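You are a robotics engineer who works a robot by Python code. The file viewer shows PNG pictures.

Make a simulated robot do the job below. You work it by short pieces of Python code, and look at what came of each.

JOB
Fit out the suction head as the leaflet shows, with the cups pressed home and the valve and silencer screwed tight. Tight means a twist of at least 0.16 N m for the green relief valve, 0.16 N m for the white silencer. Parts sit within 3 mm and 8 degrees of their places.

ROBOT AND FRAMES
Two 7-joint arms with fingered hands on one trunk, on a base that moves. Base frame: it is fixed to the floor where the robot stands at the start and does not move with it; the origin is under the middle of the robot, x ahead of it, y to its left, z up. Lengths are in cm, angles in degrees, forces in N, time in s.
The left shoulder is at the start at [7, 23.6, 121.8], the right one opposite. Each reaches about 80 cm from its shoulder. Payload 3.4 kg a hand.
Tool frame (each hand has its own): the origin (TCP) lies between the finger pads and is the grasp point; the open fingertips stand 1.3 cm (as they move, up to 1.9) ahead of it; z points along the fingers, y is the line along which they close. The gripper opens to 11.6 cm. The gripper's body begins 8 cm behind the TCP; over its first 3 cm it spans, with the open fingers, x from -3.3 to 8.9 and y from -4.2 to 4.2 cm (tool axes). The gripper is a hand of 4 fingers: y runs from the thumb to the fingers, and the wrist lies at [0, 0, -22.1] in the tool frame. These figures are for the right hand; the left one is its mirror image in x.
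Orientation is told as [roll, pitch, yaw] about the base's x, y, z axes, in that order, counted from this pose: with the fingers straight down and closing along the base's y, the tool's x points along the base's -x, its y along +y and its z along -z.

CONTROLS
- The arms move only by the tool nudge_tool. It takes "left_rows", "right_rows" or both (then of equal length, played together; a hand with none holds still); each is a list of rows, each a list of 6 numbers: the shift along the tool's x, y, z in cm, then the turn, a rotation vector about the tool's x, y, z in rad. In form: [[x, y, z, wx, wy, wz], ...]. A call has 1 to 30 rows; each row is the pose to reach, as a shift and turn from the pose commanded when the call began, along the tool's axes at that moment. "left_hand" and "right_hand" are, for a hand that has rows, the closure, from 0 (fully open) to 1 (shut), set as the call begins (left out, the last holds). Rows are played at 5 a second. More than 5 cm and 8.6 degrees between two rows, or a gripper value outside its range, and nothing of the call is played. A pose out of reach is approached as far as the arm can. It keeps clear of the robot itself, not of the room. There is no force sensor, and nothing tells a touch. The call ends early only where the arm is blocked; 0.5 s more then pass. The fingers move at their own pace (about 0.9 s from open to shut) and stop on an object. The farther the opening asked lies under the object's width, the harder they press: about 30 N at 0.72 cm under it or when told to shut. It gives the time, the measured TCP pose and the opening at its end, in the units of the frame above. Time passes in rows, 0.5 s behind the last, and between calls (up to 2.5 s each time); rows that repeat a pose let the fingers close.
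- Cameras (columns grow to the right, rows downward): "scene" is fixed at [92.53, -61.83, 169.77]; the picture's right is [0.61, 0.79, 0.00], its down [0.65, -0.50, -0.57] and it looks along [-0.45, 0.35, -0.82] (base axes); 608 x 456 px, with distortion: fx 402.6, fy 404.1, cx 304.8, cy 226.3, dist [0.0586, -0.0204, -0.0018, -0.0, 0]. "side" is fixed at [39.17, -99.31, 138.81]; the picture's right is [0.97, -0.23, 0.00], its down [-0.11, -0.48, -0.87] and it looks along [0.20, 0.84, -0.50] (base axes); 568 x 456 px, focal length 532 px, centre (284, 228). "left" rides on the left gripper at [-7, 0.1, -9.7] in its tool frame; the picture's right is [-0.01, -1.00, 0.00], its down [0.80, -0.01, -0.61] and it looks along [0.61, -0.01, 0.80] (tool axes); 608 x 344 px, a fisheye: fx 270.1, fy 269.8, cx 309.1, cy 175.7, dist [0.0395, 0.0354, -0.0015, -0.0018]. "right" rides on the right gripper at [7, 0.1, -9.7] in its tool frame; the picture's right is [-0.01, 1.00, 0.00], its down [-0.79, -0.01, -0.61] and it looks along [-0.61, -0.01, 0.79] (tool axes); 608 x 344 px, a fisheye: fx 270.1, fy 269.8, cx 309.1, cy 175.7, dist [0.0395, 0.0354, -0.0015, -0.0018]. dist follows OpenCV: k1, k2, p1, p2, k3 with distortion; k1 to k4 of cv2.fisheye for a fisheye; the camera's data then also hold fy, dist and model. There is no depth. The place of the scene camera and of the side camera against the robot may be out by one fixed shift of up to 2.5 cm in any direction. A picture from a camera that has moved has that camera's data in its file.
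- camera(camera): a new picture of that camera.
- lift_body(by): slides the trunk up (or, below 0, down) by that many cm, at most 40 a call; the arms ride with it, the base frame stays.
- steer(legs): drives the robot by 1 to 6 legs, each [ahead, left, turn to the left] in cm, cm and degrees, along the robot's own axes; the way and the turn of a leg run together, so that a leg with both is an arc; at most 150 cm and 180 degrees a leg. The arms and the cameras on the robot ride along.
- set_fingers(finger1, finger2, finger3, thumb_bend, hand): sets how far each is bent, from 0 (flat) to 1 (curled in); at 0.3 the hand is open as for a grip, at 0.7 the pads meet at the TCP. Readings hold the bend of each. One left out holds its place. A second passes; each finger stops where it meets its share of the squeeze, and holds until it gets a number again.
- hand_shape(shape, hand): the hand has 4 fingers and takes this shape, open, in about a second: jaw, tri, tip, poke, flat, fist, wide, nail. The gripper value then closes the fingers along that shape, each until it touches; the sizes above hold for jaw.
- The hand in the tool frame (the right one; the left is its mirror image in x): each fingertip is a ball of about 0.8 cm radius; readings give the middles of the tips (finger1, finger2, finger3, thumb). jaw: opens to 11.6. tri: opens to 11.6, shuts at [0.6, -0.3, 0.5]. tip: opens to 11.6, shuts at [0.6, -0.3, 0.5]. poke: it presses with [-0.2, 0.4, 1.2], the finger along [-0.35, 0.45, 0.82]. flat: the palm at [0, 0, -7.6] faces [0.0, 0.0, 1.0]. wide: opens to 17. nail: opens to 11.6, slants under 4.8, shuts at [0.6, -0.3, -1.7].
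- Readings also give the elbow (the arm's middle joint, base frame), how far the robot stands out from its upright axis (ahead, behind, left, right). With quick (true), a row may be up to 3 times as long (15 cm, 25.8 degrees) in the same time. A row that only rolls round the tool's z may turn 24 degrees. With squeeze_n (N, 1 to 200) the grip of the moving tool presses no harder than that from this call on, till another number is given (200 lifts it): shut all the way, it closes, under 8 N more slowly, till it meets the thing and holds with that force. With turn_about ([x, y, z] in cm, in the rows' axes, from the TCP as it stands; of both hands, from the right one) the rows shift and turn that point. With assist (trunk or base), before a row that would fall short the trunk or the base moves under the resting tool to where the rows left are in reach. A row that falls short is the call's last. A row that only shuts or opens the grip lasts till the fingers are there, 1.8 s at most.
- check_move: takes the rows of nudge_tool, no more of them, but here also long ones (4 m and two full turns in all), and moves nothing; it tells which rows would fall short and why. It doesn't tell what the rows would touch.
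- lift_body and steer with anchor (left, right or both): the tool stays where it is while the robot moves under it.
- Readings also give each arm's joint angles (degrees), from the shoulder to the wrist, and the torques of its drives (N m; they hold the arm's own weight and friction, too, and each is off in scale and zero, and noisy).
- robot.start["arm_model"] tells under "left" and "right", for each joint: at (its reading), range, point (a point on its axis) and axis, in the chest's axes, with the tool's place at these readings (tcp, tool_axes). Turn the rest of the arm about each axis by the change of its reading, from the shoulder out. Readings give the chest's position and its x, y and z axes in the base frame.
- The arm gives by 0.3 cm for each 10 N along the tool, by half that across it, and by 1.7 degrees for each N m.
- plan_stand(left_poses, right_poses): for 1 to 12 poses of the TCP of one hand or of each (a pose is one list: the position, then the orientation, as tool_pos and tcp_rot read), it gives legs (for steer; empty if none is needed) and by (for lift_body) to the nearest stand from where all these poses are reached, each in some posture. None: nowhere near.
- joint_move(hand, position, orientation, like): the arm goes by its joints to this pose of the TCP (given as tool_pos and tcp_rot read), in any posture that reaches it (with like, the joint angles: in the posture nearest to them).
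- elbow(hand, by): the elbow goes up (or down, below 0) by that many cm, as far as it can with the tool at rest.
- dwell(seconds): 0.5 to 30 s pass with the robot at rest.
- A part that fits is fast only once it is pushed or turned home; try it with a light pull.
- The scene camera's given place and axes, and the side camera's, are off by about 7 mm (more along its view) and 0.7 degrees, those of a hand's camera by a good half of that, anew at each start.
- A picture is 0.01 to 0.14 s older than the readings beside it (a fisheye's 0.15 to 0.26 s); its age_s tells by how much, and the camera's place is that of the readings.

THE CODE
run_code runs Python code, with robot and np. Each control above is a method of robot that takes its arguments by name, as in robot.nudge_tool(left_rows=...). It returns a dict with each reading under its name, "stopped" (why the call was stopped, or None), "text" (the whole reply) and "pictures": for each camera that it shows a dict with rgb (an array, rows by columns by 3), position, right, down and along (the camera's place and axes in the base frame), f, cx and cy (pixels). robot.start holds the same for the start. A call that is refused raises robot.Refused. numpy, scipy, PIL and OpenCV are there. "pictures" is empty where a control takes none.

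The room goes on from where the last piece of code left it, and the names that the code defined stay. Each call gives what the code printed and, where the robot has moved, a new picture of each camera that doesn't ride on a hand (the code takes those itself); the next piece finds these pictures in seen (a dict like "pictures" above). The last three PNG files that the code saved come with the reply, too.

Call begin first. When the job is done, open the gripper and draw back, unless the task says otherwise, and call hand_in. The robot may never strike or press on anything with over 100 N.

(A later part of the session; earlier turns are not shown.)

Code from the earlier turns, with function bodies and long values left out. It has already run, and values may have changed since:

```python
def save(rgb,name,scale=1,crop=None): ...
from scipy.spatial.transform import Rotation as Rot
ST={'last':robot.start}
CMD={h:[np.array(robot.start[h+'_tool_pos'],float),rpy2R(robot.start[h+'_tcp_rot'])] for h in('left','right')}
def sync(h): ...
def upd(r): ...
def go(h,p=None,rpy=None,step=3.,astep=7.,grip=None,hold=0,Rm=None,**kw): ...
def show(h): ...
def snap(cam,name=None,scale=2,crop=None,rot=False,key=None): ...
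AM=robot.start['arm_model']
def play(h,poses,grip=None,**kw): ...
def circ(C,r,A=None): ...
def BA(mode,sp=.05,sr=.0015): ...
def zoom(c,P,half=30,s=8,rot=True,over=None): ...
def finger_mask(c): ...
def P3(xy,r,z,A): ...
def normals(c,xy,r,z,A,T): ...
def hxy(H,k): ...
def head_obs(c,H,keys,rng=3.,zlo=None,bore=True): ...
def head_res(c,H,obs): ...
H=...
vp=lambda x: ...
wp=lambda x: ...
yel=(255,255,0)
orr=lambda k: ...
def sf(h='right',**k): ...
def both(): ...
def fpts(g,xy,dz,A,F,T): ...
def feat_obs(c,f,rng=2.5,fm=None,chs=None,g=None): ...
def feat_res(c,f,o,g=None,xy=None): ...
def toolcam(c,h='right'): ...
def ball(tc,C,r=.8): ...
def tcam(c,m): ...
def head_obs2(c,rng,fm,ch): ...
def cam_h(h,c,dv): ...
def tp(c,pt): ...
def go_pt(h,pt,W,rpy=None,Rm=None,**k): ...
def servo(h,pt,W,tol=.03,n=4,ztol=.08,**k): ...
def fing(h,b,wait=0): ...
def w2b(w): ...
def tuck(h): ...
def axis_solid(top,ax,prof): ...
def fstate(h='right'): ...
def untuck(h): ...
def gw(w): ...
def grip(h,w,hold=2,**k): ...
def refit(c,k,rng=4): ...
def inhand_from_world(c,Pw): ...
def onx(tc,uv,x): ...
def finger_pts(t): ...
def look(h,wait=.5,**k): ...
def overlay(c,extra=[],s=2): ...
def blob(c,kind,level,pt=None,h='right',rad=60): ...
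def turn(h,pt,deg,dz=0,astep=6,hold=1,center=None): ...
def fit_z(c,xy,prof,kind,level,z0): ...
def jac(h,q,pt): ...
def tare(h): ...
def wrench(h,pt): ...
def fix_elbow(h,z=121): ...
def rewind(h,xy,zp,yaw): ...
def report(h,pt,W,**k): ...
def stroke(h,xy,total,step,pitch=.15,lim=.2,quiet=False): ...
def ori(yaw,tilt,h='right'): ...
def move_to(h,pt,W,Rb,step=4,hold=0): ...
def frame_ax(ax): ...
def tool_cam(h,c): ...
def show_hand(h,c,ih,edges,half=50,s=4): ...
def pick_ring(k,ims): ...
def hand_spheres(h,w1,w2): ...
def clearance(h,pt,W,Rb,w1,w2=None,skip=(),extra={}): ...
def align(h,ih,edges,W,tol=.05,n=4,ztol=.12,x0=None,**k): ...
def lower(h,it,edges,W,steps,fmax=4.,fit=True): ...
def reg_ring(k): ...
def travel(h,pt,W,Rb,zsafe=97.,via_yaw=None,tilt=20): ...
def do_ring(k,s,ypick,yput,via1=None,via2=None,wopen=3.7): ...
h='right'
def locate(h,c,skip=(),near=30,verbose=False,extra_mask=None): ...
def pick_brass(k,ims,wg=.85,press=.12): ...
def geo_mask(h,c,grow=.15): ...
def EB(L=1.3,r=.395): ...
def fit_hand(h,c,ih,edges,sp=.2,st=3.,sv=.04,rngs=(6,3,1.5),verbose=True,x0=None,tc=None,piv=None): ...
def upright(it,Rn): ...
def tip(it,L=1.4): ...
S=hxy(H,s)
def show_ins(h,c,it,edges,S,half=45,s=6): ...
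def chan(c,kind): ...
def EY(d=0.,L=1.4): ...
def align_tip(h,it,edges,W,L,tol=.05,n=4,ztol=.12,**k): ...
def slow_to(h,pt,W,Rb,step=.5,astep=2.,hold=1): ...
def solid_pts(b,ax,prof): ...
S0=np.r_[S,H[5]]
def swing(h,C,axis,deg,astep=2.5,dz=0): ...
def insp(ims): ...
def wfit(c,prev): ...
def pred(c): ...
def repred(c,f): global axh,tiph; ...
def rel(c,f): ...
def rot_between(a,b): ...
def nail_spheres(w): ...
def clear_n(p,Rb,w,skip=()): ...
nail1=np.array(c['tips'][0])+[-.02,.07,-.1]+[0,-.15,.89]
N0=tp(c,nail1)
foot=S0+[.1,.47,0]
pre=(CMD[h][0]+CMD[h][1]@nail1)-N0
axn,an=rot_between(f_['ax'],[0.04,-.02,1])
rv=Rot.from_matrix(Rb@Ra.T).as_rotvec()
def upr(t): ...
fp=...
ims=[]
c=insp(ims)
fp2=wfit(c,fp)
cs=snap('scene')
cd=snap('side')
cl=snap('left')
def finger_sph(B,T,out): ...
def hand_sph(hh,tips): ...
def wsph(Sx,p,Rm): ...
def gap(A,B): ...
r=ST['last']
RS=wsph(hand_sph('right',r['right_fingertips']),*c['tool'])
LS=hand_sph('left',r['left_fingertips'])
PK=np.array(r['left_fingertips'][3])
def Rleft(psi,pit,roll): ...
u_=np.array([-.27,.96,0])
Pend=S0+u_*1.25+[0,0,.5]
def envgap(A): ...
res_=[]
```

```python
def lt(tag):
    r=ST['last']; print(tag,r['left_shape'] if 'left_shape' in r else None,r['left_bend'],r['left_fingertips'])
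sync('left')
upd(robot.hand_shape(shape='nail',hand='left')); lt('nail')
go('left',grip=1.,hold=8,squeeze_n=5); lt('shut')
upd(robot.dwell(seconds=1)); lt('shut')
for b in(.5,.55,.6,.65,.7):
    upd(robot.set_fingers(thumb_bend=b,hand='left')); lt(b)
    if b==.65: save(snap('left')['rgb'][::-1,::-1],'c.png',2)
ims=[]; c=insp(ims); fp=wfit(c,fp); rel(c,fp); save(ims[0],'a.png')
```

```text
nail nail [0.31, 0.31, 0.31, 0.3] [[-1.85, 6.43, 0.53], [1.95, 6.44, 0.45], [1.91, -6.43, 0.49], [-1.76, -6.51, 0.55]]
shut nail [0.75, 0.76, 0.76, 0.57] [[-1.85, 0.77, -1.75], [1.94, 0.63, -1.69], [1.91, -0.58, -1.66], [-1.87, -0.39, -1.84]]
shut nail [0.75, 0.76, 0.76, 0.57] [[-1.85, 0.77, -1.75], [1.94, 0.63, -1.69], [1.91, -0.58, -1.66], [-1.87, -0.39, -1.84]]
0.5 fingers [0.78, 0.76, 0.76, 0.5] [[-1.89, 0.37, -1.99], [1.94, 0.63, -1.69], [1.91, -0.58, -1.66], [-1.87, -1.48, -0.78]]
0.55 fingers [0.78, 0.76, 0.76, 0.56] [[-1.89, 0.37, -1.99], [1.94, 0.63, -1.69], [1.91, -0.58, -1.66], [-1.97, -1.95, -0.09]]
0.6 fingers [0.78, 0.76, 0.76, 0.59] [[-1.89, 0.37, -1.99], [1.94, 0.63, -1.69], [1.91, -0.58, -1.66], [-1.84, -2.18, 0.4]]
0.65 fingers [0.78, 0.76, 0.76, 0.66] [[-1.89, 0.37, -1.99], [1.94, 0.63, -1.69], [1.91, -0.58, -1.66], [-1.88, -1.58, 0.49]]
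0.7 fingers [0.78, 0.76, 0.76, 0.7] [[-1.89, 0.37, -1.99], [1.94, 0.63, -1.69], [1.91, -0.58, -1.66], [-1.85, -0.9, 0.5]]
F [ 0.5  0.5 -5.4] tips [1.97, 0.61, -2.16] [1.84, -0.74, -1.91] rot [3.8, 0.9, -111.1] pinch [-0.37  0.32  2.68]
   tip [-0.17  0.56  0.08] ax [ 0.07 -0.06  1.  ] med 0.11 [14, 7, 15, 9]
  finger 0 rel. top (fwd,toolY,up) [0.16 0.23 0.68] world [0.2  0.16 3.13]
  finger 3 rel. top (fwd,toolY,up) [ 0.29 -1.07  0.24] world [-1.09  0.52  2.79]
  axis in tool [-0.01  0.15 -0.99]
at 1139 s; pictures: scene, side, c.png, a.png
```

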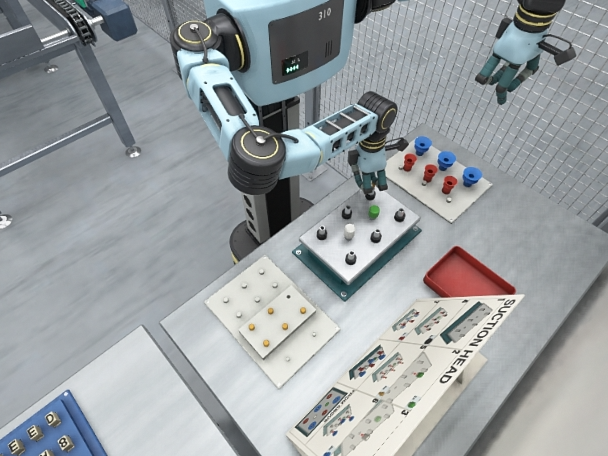

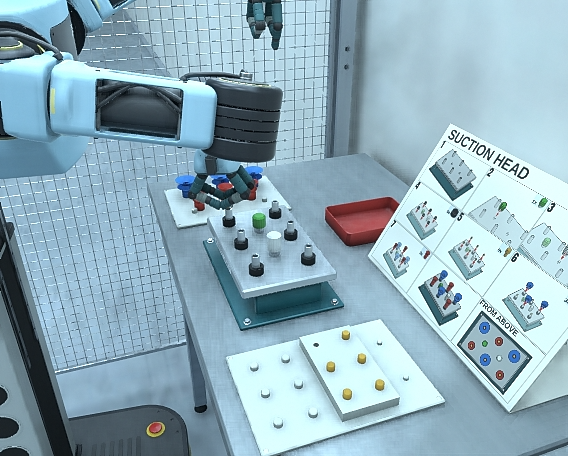

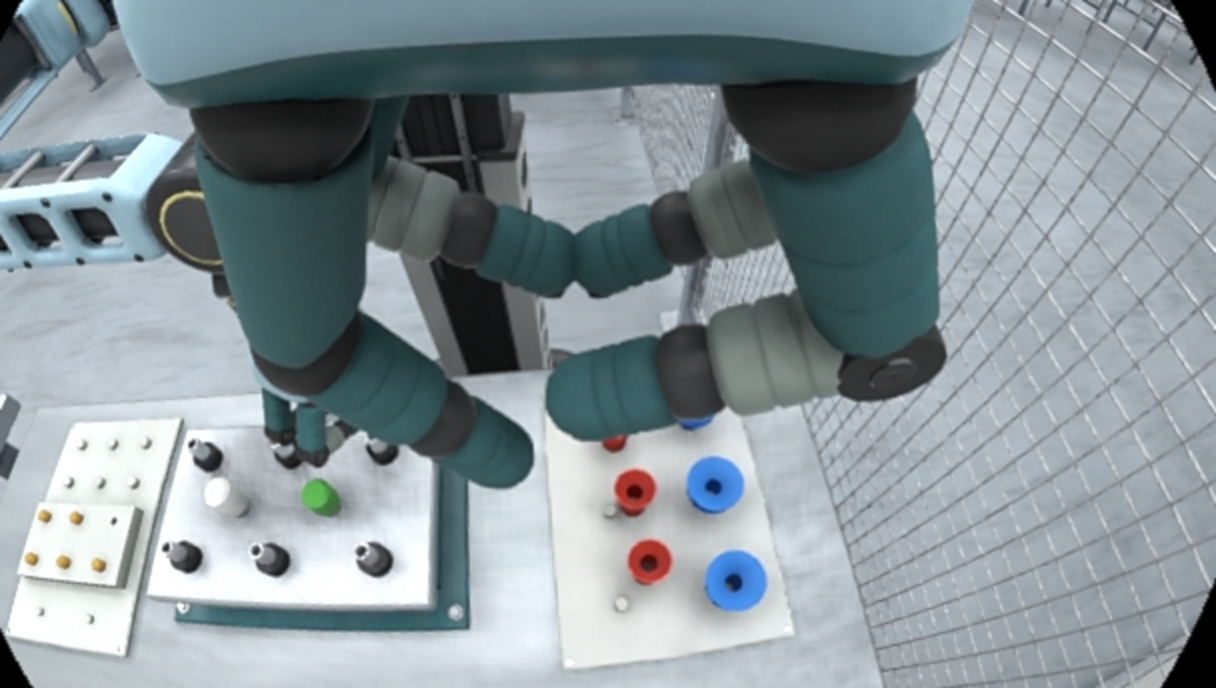

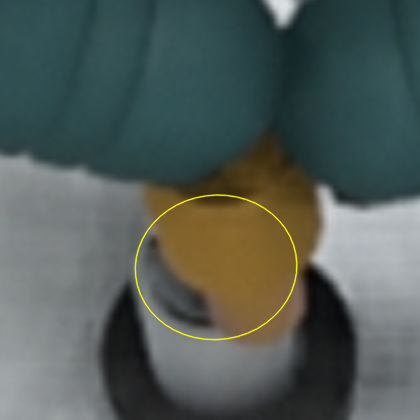

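```python
go('left',hold=1); lt('after a row')
ims=[]
go(h,CMD[h][0]+[.2,-.25,-.1],step=.12,hold=1); c=insp(ims)
fp=dict(b=fp['b']+np.array([.1,-.14,0]),ax=(fp['ax']+[.07,-.1,0])/np.linalg.norm(fp['ax']+[.07,-.1,0])); fp=wfit(c,fp); rel(c,fp)
save(np.hstack(ims),'a.png')
```

```text
after a row fingers [0.78, 0.76, 0.76, 0.7] [[-1.89, 0.37, -1.99], [1.94, 0.63, -1.69], [1.91, -0.58, -1.66], [-1.84, -0.79, 0.56]]
F [ 0.6  1.1 -7.7] tips [1.97, 0.7, -2.16] [1.84, -0.74, -1.91] rot [3.8, 1.0, -111.1] pinch [-0.19  0.09  2.68]
   tip [-0.16  0.56  0.11] ax [ 0.15 -0.15  0.98] med 0.12 [14, 10, 15, 6]
  finger 0 rel. top (fwd,toolY,up) [0.12 0.21 0.74] world [ 0.46 -0.1   3.13]
  finger 3 rel. top (fwd,toolY,up) [ 0.27 -1.12  0.14] world [-0.91  0.3   2.79]
  axis in tool [-0.07  0.25 -0.96]
at 1141 s; pictures: scene, side, a.png
```

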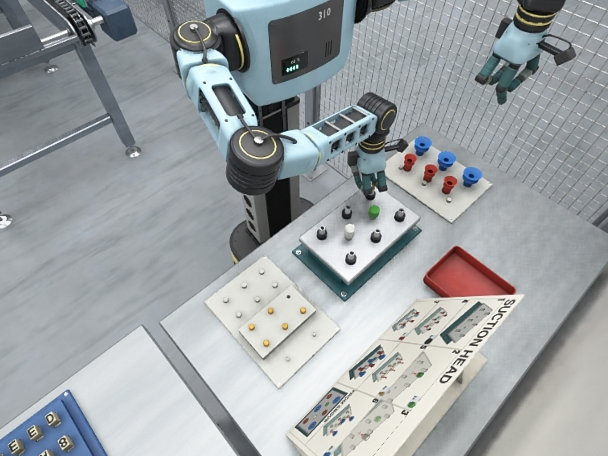

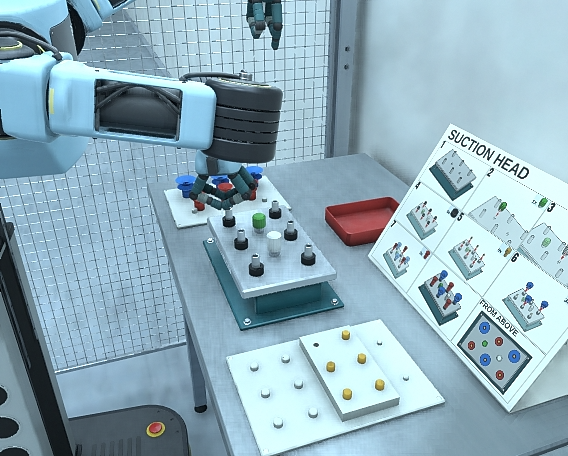

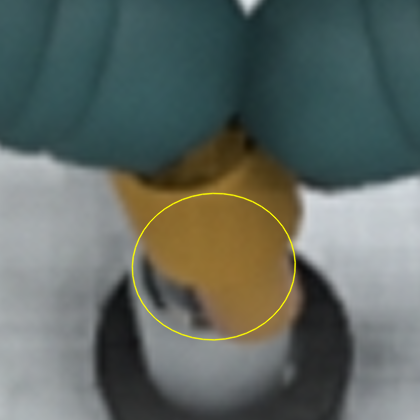

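```python
ims=[]
upd(robot.set_fingers(thumb_bend=.5,hand='right')); upd(robot.dwell(seconds=.5)); c=insp(ims)
fp=dict(b=fp['b']+np.array([-.12,.05,0]),ax=(fp['ax']+[-.09,.035,0])/np.linalg.norm(fp['ax']+[-.09,.035,0])); fp=wfit(c,fp); rel(c,fp)
save(np.hstack(ims),'a.png'); save(c['rgb'][::-1,::-1],'b.png',2)
```

```text
F [ 0.2  0.9 -3.2] tips [1.91, 0.63, -2.3] [1.88, -1.74, -0.88] rot [3.8, 0.7, -111.2] pinch [-0.07  0.03  2.5 ]
   tip [-0.17  0.56  0.1 ] ax [ 0.14 -0.17  0.98] med 0.12 [14, 10, 15, 12]
  finger 0 rel. top (fwd,toolY,up) [0.14 0.29 0.73] world [ 0.48 -0.19  3.09]
  finger 3 rel. top (fwd,toolY,up) [ 0.31 -1.65 -1.23] world [-1.64  0.62  1.52]
  axis in tool [-0.1   0.25 -0.96]
at 1143 s; pictures: scene, side, a.png, b.png
```

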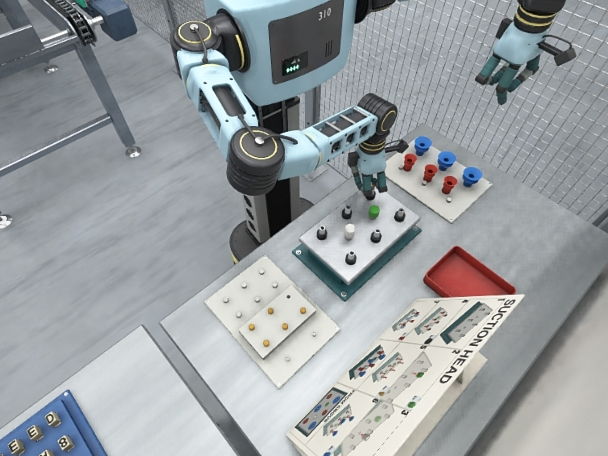

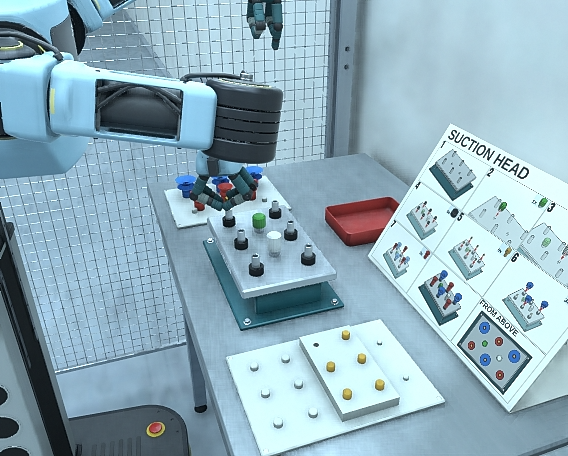

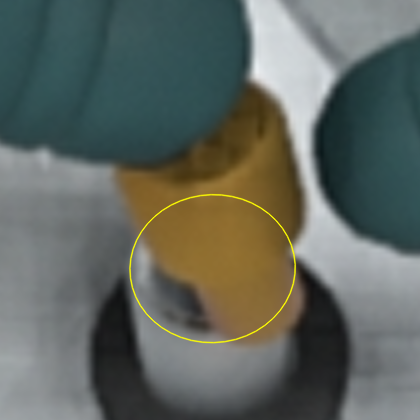

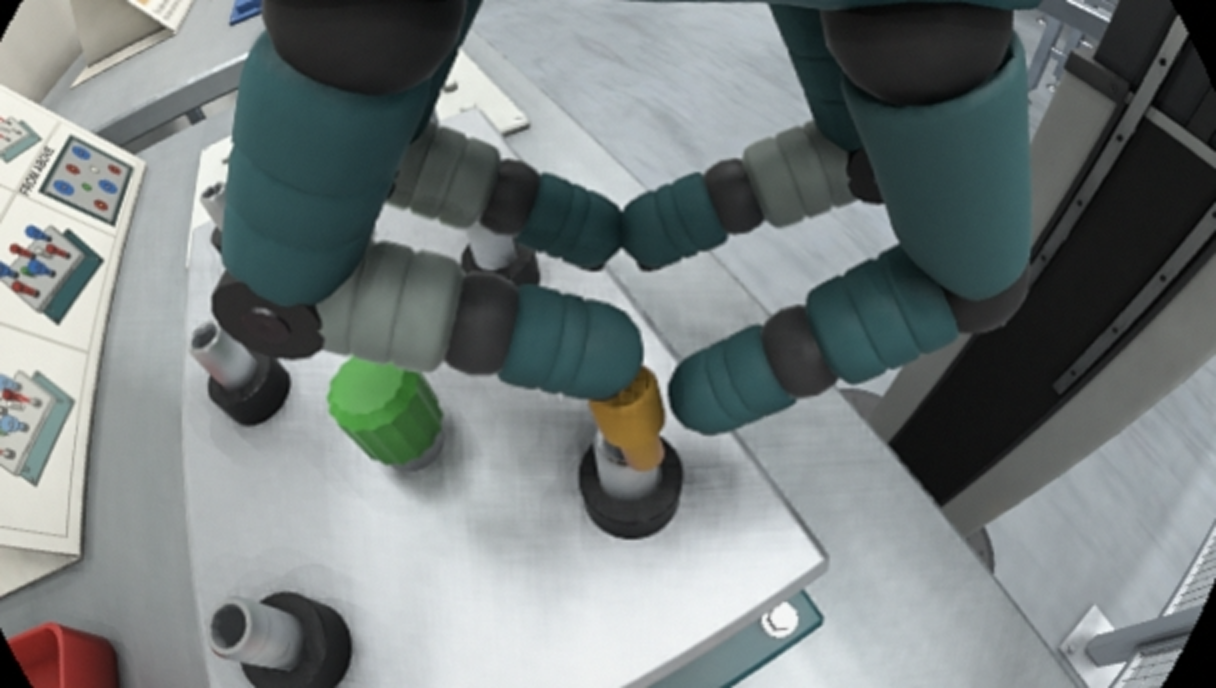

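```python
ims=[]
go(h,CMD[h][0]+[0,0,-.1],hold=0)
upd(robot.set_fingers(thumb_bend=.5,hand='right')); upd(robot.set_fingers(thumb_bend=.5,hand='right')); c=insp(ims); fp=wfit(c,fp); rel(c,fp)
f1=np.array(c['tips'][0])+[-.02,.07,-.1]; Ra=CMD[h][1].copy(); A0_=CMD[h][0]+Ra@f1; W1=tp(c,f1)-S0
Rend=ori(196,0)@Rot.from_rotvec([np.radians(4),0,0]).as_matrix(); print('toolY end',Rend[:,1],'now',Ra[:,1],c['tool'][1][:,1])
rvv=Rot.from_matrix(Rend@Ra.T).as_rotvec(); dA=np.r_[np.array([.1,-.34])-W1[:2],0]; print(np.degrees(rvv),dA)
def yw(t):
    Rt=Rot.from_rotvec(rvv*t).as_matrix()@Ra; return A0_+dA*t-Rt@f1,Rt
def ystep(t0,t1):
    global fp,c
    play(h,[yw(t) for t in np.linspace(t0,t1,7)[1:]]+[yw(t1)]); c=insp(ims); fp=wfit(c,fp); rel(c,fp)
assert Rend[2,1]<0
ystep(0,.15)
save(np.hstack(ims),'a.png'); save(c['rgb'][::-1,::-1],'b.png',2)
```

```text
F [ 0.4  0.8 -2.8] tips [1.93, 0.49, -2.48] [1.87, -3.77, 0.52] rot [3.7, 0.7, -111.1] pinch [-0.12  0.08  2.4 ]
   tip [-0.17  0.56  0.11] ax [ 0.08 -0.12  0.99] med 0.11 [14, 10, 15, 12]
  finger 0 rel. top (fwd,toolY,up) [0.18 0.29 0.73] world [ 0.29 -0.07  3.16]
  finger 3 rel. top (fwd,toolY,up) [ 0.44 -3.36 -2.98] world [-3.49  1.38 -0.12]
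  axis in tool [-0.07  0.18 -0.98]
toolY end [ 0.27 -0.96 -0.07] now [ 0.93 -0.36  0.06] [ 0.93 -0.36  0.07]
[  5.36   5.87 -52.8 ] [-0.19 -0.27  0.  ]
F [ 0.2  0.9 -2.2] tips [1.93, 0.49, -2.48] [1.87, -3.77, 0.52] rot [2.5, 1.0, -119.0] pinch [-0.09  0.03  2.43]
   tip [-0.17  0.55  0.11] ax [ 0.12 -0.14  0.98] med 0.12 [14, 9, 15, 12]
  finger 0 rel. top (fwd,toolY,up) [0.2  0.22 0.77] world [ 0.31 -0.18  3.18]
  finger 3 rel. top (fwd,toolY,up) [ 0.42 -3.28 -3.09] world [-3.3   1.8  -0.01]
  axis in tool [-0.05  0.22 -0.97]
at 1148 s; pictures: scene, side, a.png, b.png
```

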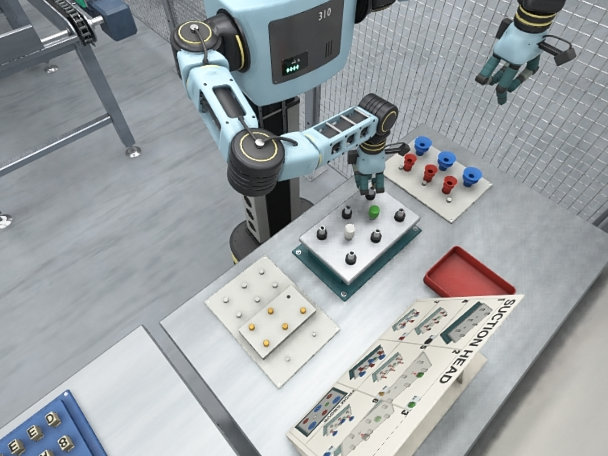

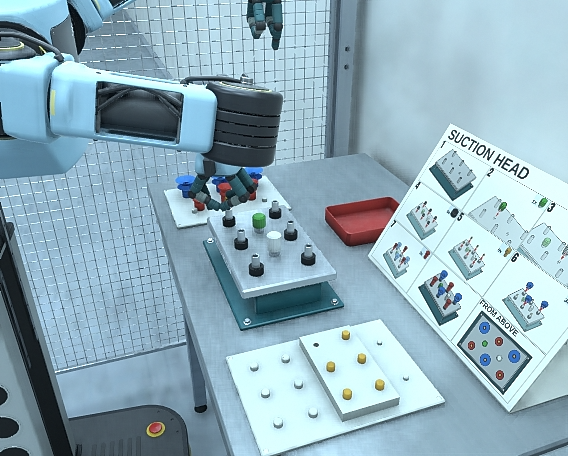

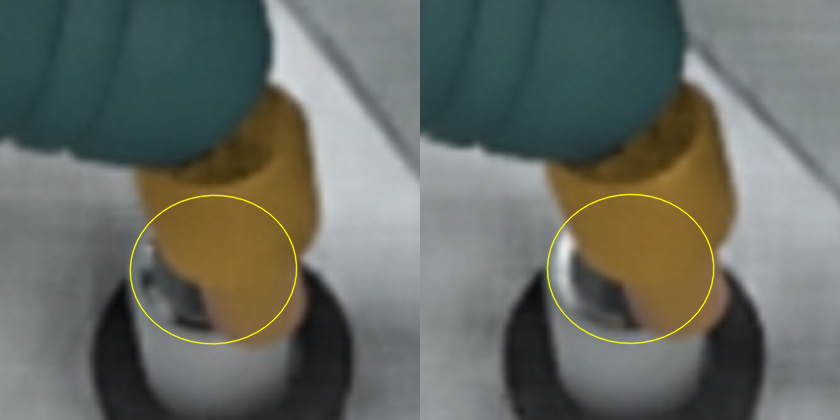

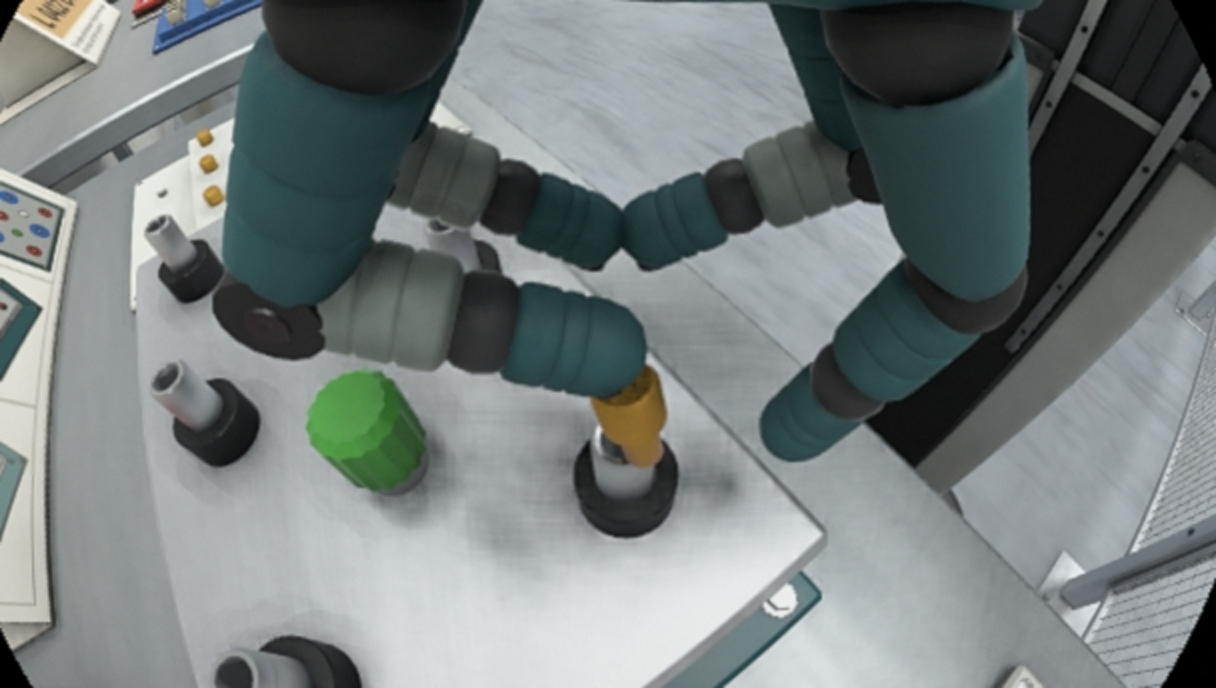

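```python
ims=[]
for t0,t1 in((.15,.35),(.35,.55)):
    ystep(t0,t1)
    if np.linalg.norm((tip(fp)-S0)[:2])>.68 or fp['med']>.3: print('stop'); break
save(np.hstack(ims),'a.png'); save(c['rgb'][::-1,::-1],'b.png',2)
```

```text
F [ 0.3  0.7 -2.7] tips [1.93, 0.49, -2.48] [1.87, -3.77, 0.52] rot [1.1, 1.2, -129.7] pinch [-0.09  0.1   2.42]
   tip [-0.17  0.54  0.12] ax [ 0.15 -0.13  0.98] med 0.12 [14, 8, 15, 12]
  finger 0 rel. top (fwd,toolY,up) [0.27 0.21 0.74] world [ 0.29 -0.2   3.16]
  finger 3 rel. top (fwd,toolY,up) [ 0.29 -3.3  -3.11] world [-2.96  2.47  0.08]
  axis in tool [ 0.01  0.22 -0.98]
F [ 0.3  1.3 -3. ] tips [1.93, 0.49, -2.48] [1.87, -3.77, 0.52] rot [-0.4, 1.3, -140.4] pinch [-0.14  0.16  2.39]
   tip [-0.16  0.55  0.12] ax [ 0.13 -0.11  0.99] med 0.14 [14, 6, 15, 12]
  finger 0 rel. top (fwd,toolY,up) [0.31 0.28 0.69] world [ 0.18 -0.21  3.12]
  finger 3 rel. top (fwd,toolY,up) [ 0.22 -3.42 -2.97] world [-2.55  3.08  0.14]
  axis in tool [ 0.05  0.17 -0.99]
at 1151 s; pictures: scene, side, a.png, b.png
```

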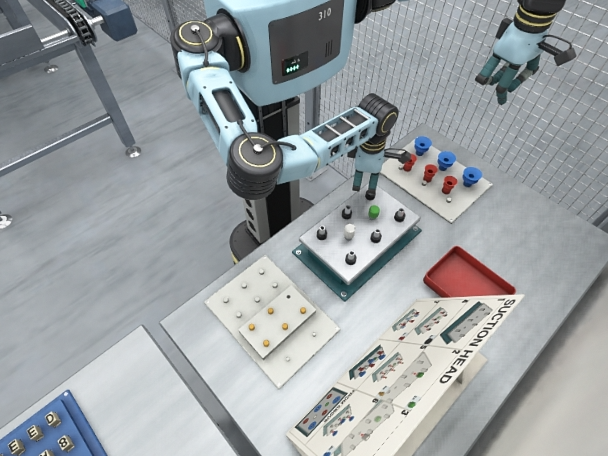

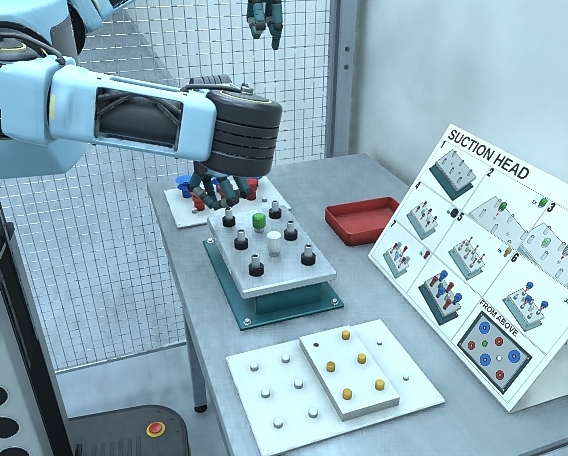

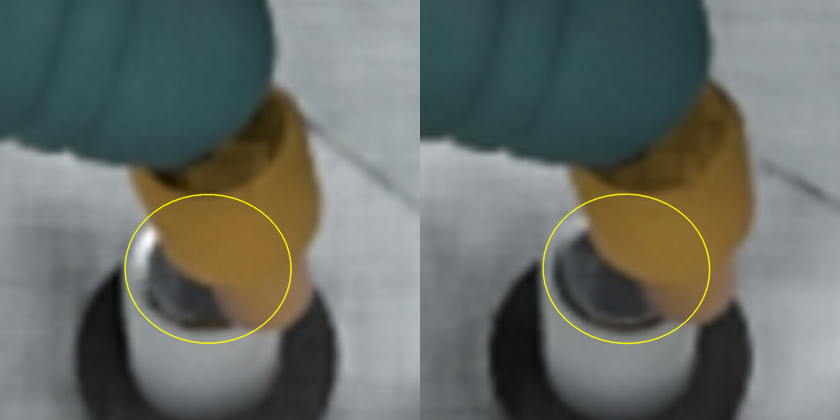

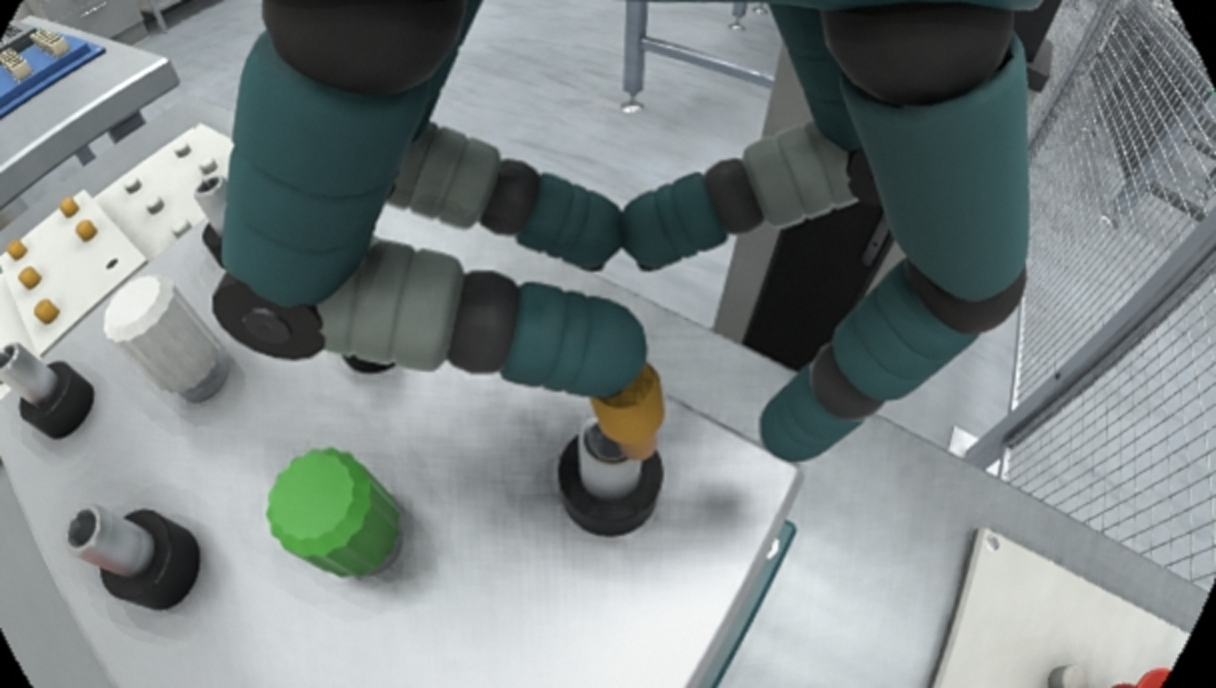

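```python
ims=[]
dA=dA+np.array([-.15,0,0])
for t0,t1 in((.55,.72),(.72,.9),(.9,1.08)):
    ystep(t0,t1)
    if np.linalg.norm((tip(fp)-S0)[:2])>.68 or fp['med']>.3: print('stop'); break
save(np.hstack(ims),'a.png'); save(c['rgb'][::-1,::-1],'b.png',2)
```

```text
F [-0.5  1.1 -2. ] tips [1.93, 0.49, -2.48] [1.87, -3.77, 0.52] rot [-1.8, 0.8, -149.3] pinch [-0.22  0.16  2.39]
   tip [-0.17  0.56  0.13] ax [ 0.1  -0.12  0.99] med 0.13 [14, 6, 15, 12]
  finger 0 rel. top (fwd,toolY,up) [0.3  0.36 0.67] world [ 0.05 -0.27  3.11]
  finger 3 rel. top (fwd,toolY,up) [ 0.26 -3.49 -2.84] world [-2.19  3.45  0.23]
  axis in tool [ 0.03  0.13 -0.99]
F [ 0.8  1.  -2. ] tips [1.93, 0.49, -2.48] [1.87, -3.77, 0.52] rot [-3.1, 0.4, -158.7] pinch [-0.19  0.2   2.4 ]
   tip [-0.17  0.56  0.13] ax [ 0.12 -0.13  0.98] med 0.15 [14, 5, 15, 12]
  finger 0 rel. top (fwd,toolY,up) [0.31 0.34 0.66] world [ 0.02 -0.28  3.1 ]
  finger 3 rel. top (fwd,toolY,up) [ 0.18 -3.54 -2.81] world [-1.65  3.79  0.33]
  axis in tool [ 0.06  0.12 -0.99]
F [ 0.3  1.  -2.1] tips [1.93, 0.49, -2.48] [1.87, -3.77, 0.52] rot [-4.3, -0.3, -168.2] pinch [-0.18  0.19  2.43]
   tip [-0.16  0.56  0.13] ax [ 0.11 -0.15  0.98] med 0.15 [14, 5, 15, 12]
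  finger 0 rel. top (fwd,toolY,up) [0.29 0.4  0.69] world [-0.04 -0.34  3.12]
  finger 3 rel. top (fwd,toolY,up) [ 0.15 -3.57 -2.69] world [-1.05  4.02  0.44]
  axis in tool [ 0.07  0.09 -0.99]
at 1157 s; pictures: scene, side, a.png, b.png
```

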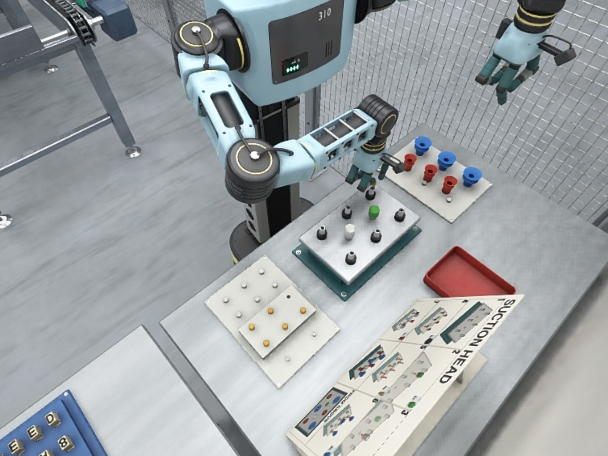

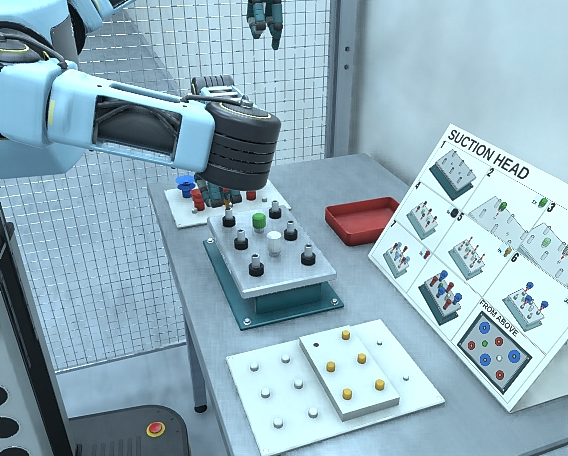

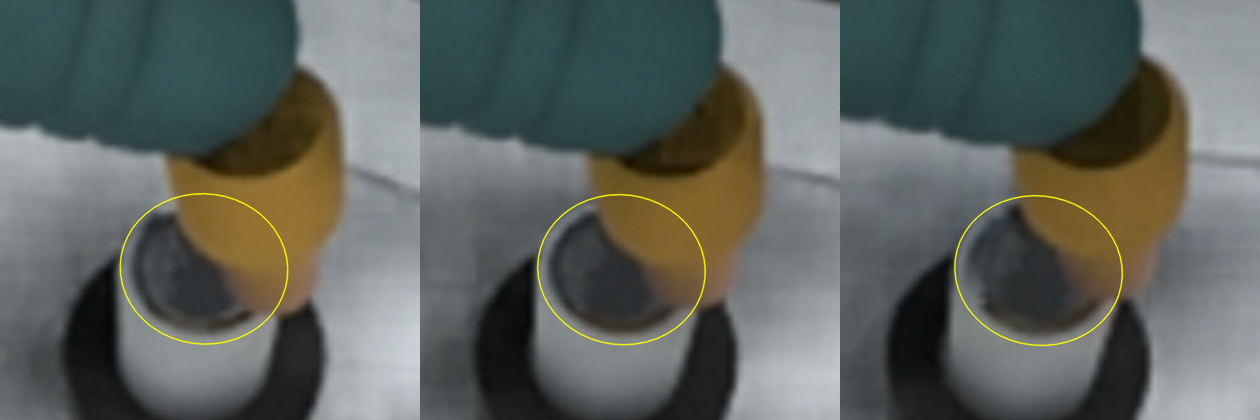

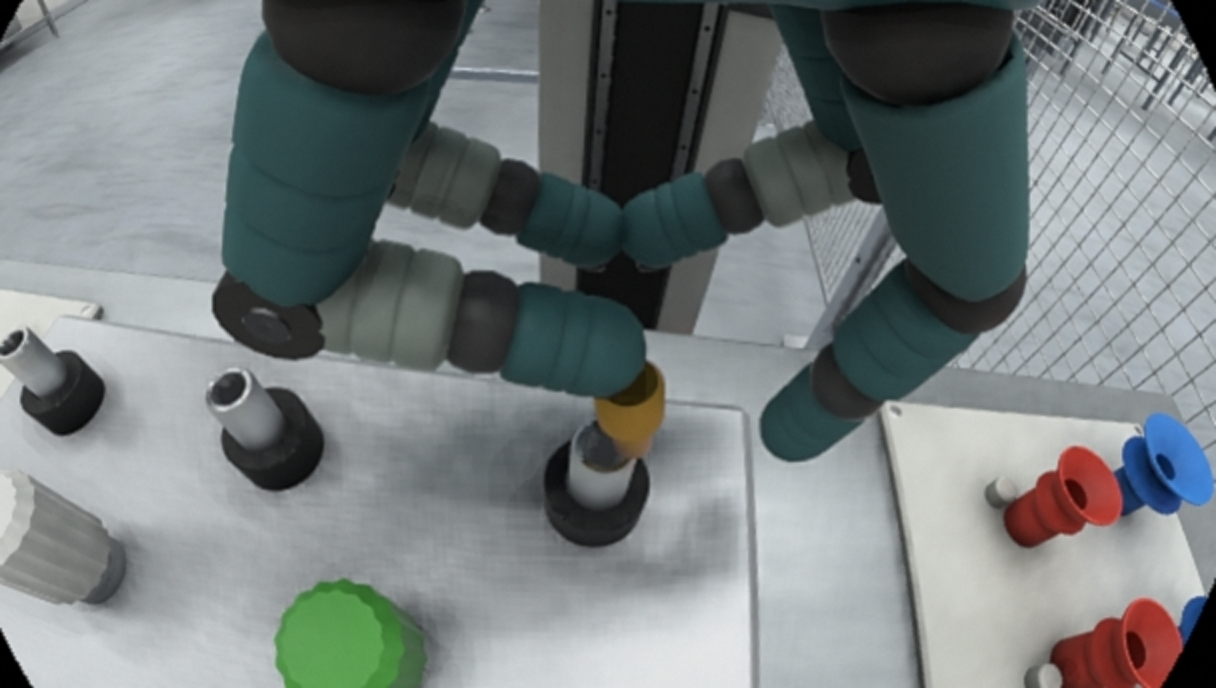

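```python
ims=[]
ty=CMD[h][1][:,1]*[1,1,0]
go(h,CMD[h][0]+.22*ty,step=.1,hold=1); c=insp(ims); fp=wfit(c,fp); rel(c,fp)
for b in(.62,.665):
    upd(robot.set_fingers(thumb_bend=b,hand='right')); upd(robot.dwell(seconds=.5)); c=insp(ims); fp=wfit(c,fp); rel(c,fp)
save(np.hstack(ims),'a.png'); save(c['rgb'][::-1,::-1],'b.png',2)
```

```text
F [ 0.1  1.3 -1.8] tips [1.93, 0.49, -2.48] [1.87, -3.77, 0.52] rot [-4.3, -0.3, -168.2] pinch [-0.13  0.05  2.45]
   tip [-0.15  0.55  0.13] ax [ 0.12 -0.2   0.97] med 0.14 [14, 5, 15, 12]
  finger 0 rel. top (fwd,toolY,up) [0.29 0.34 0.76] world [ 0.01 -0.47  3.14]
  finger 3 rel. top (fwd,toolY,up) [ 0.14 -3.42 -2.84] world [-0.98  3.88  0.46]
  axis in tool [ 0.07  0.15 -0.99]
F [ 0.3  1.3 -1.6] tips [1.93, 0.49, -2.48] [1.91, -1.98, 0.48] rot [-4.3, -0.3, -168.2] pinch [-0.11 -0.04  2.43]
   tip [-0.15  0.53  0.12] ax [ 0.11 -0.24  0.96] med 0.14 [14, 6, 15, 12]
  finger 0 rel. top (fwd,toolY,up) [0.25 0.31 0.78] world [ 0.02 -0.57  3.13]
  finger 3 rel. top (fwd,toolY,up) [ 0.1  -1.58 -2.58] world [-0.56  2.05  0.36]
  axis in tool [ 0.06  0.18 -0.98]
F [ 0.1  1.3 -1.9] tips [1.93, 0.49, -2.48] [1.89, -1.38, 0.52] rot [-4.3, -0.3, -168.2] pinch [-0.11 -0.03  2.45]
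   tip [-0.1   0.33  0.06] ax [ 0.1  -0.15  0.98] med 0.16 [9, 3, 15, 12]
  finger 0 rel. top (fwd,toolY,up) [0.29 0.36 0.77] world [ 0.02 -0.56  3.14]
  finger 3 rel. top (fwd,toolY,up) [ 0.13 -1.21 -2.39] world [-0.46  1.47  0.29]
  axis in tool [ 0.06  0.1  -0.99]
at 1161 s; pictures: scene, side, a.png, b.png
```

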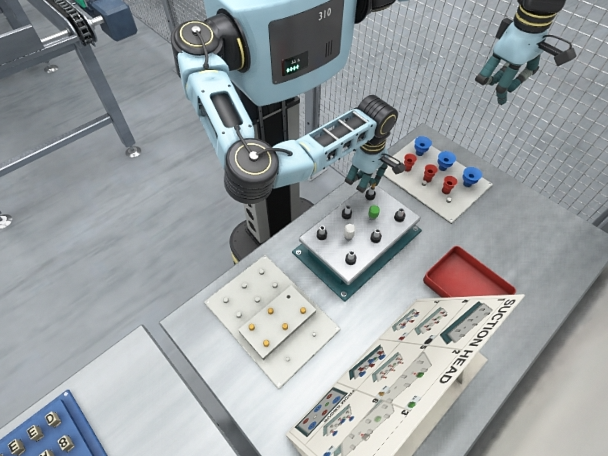

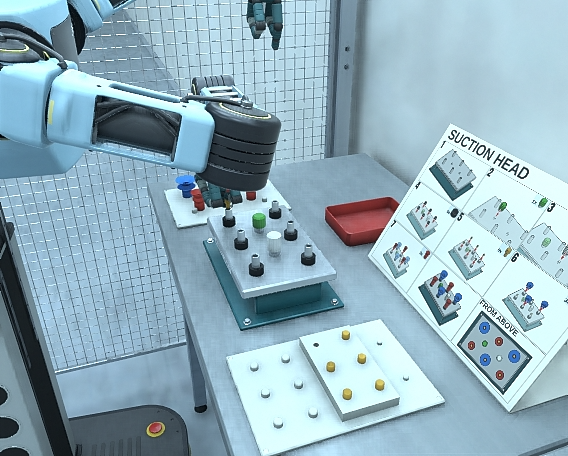

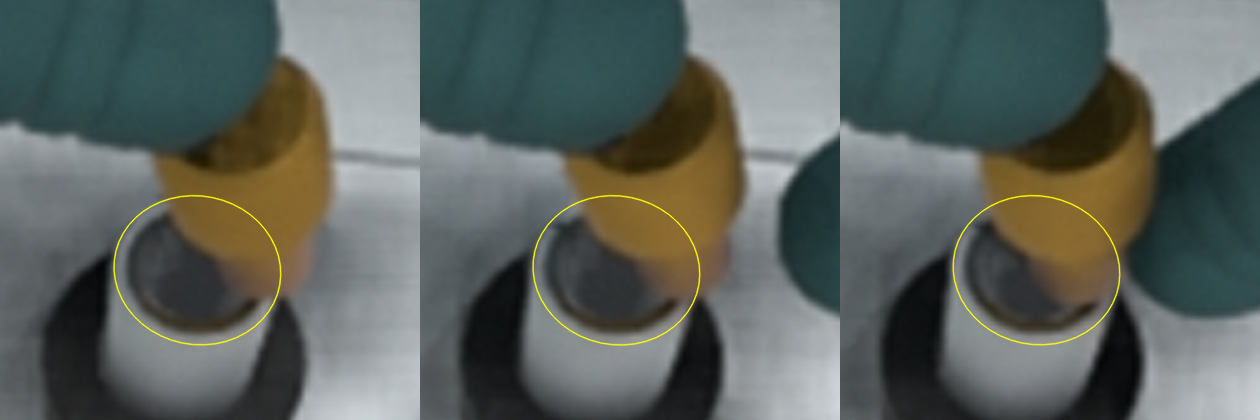

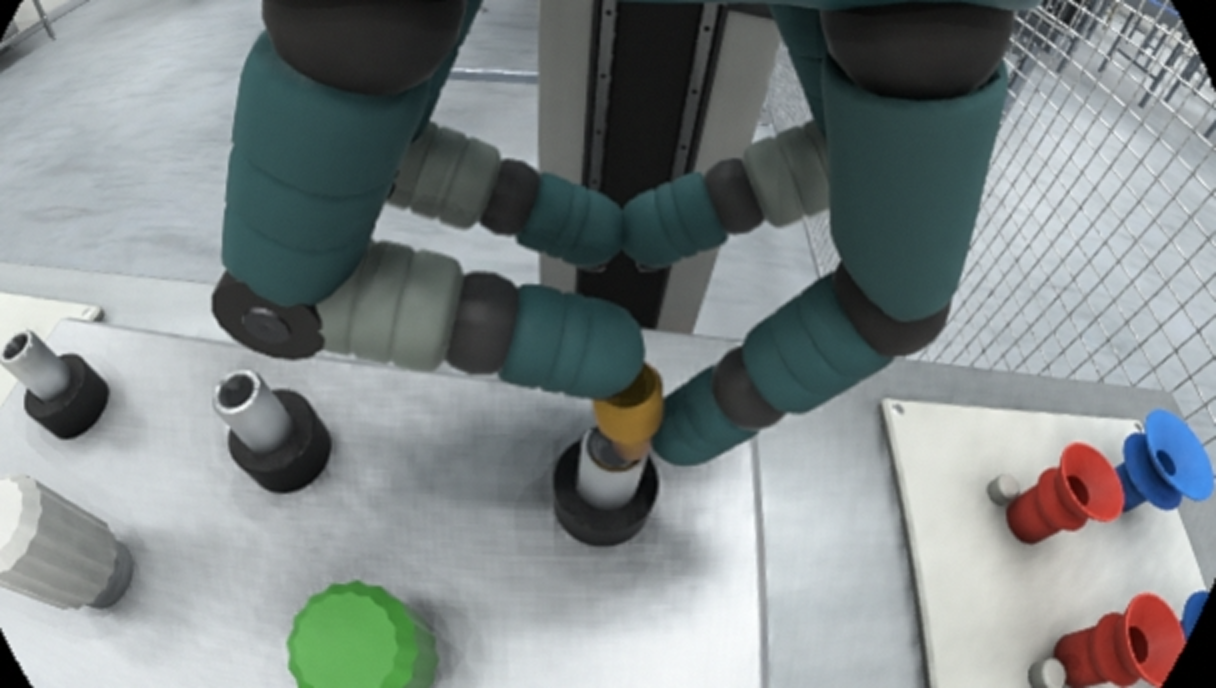

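```python
ims=[]
for b in(.69,.71):
    upd(robot.set_fingers(thumb_bend=b,hand='right')); upd(robot.dwell(seconds=.5)); c=insp(ims); fp=wfit(c,fp); rel(c,fp)
save(np.hstack(ims),'a.png'); save(c['rgb'][::-1,::-1],'b.png',2)
```

```text
F [ 0.1 -0.4 -0.1] tips [1.88, 0.6, -2.33] [1.79, -1.03, 0.46] rot [-4.4, -0.3, -168.2] pinch [-0.13  0.    2.43]
   tip [0.11 0.07 0.  ] ax [ 0.11 -0.17  0.98] med 0.26 [0, 0, 8, 0]
  finger 0 rel. top (fwd,toolY,up) [0.51 0.11 0.6 ] world [-0.03 -0.63  2.96]
  finger 3 rel. top (fwd,toolY,up) [ 0.4  -1.2  -2.35] world [-0.5   1.14  0.3 ]
  axis in tool [ 0.07  0.11 -0.99]
F [ 2.3 -3.1 -1.3] tips [1.88, 0.6, -2.33] [1.91, -0.69, 0.37] rot [-4.4, -0.3, -168.1] pinch [-0.14  0.13  2.44]
   tip [ 0.18  0.04 -0.02] ax [ 0.13 -0.19  0.97] med 0.21 [9, 0, 14, 11]
  finger 0 rel. top (fwd,toolY,up) [ 0.58 -0.15  0.59] world [-0.03 -0.5   2.97]
  finger 3 rel. top (fwd,toolY,up) [ 0.34 -1.05 -2.25] world [-0.33  0.96  0.38]
  axis in tool [ 0.08  0.14 -0.99]
at 1165 s; pictures: scene, side, a.png, b.png
```

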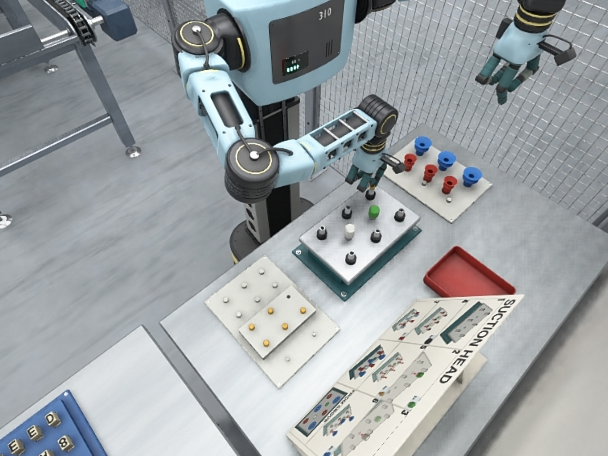

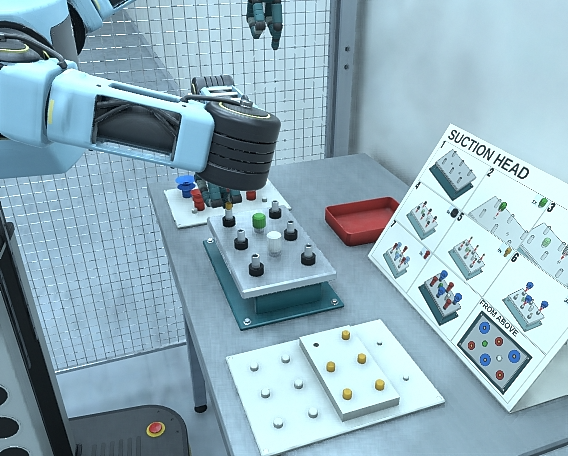

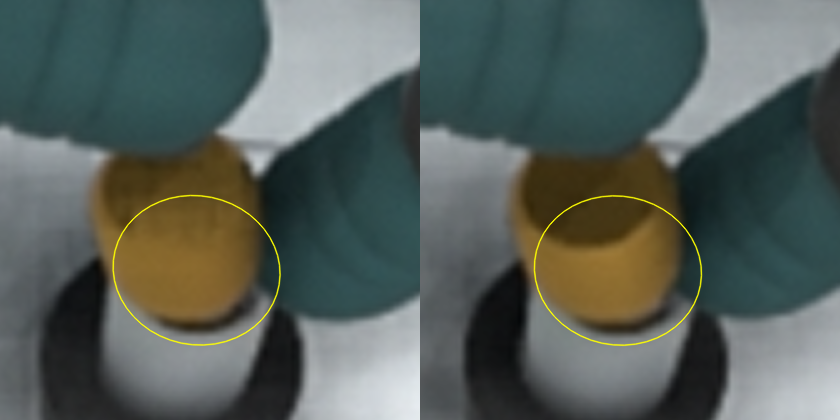

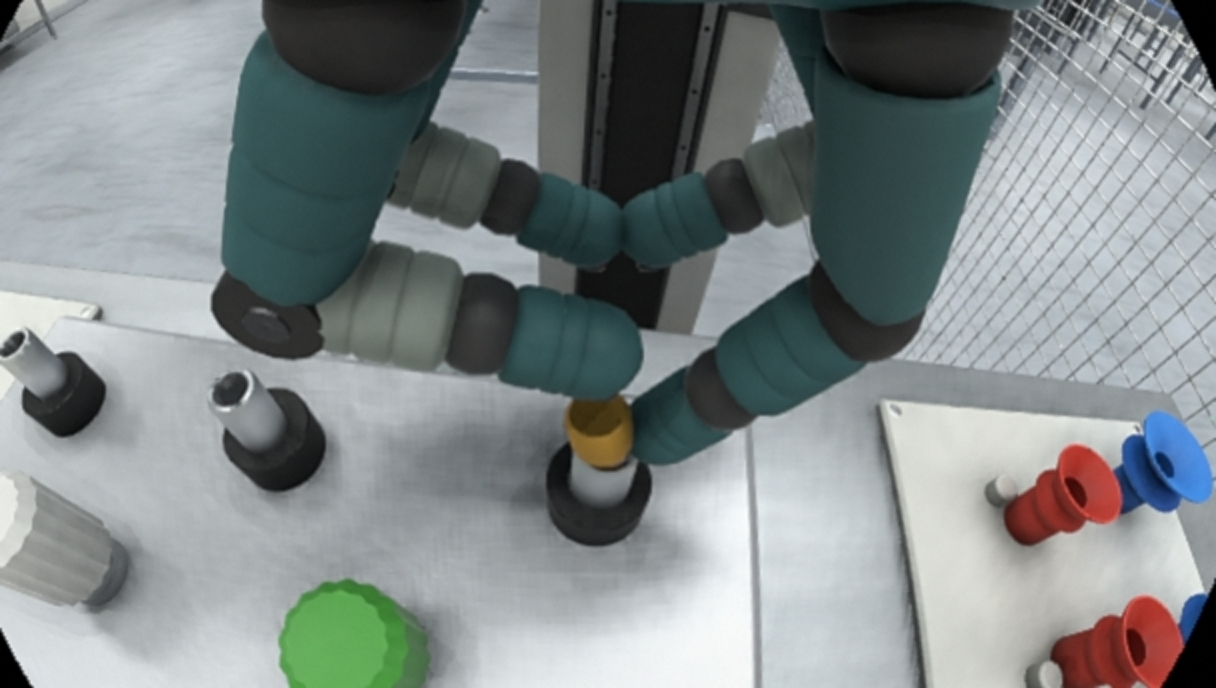

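```python
ims=[]
for b in(.675,.6):
    upd(robot.set_fingers(thumb_bend=b,hand='right')); upd(robot.dwell(seconds=.5)); c=insp(ims)
ims.append(zoom(c,np.r_[S,93.6],42,5,over=[(circ(S0,.63),yel),(circ(S0+[0,0,.88],.63),yel)]))
save(np.hstack(ims),'a.png'); save(c['rgb'][::-1,::-1],'b.png',2)
cd=snap('side'); save(zoom(cd,S0,30,10,rot=False),'c.png')
```

```text
F [ 0.1  1.  -0.6] tips [1.88, 0.6, -2.33] [1.86, -1.19, 0.55] rot [-4.3, -0.2, -168.3] pinch [-0.1  -0.04  2.42]
F [-0.1  1.2 -0.9] tips [1.88, 0.6, -2.33] [1.85, -2.36, 0.59] rot [-4.3, -0.2, -168.3] pinch [-0.1  -0.04  2.42]
at 1168 s; pictures: scene, side, a.png, b.png, c.png
```

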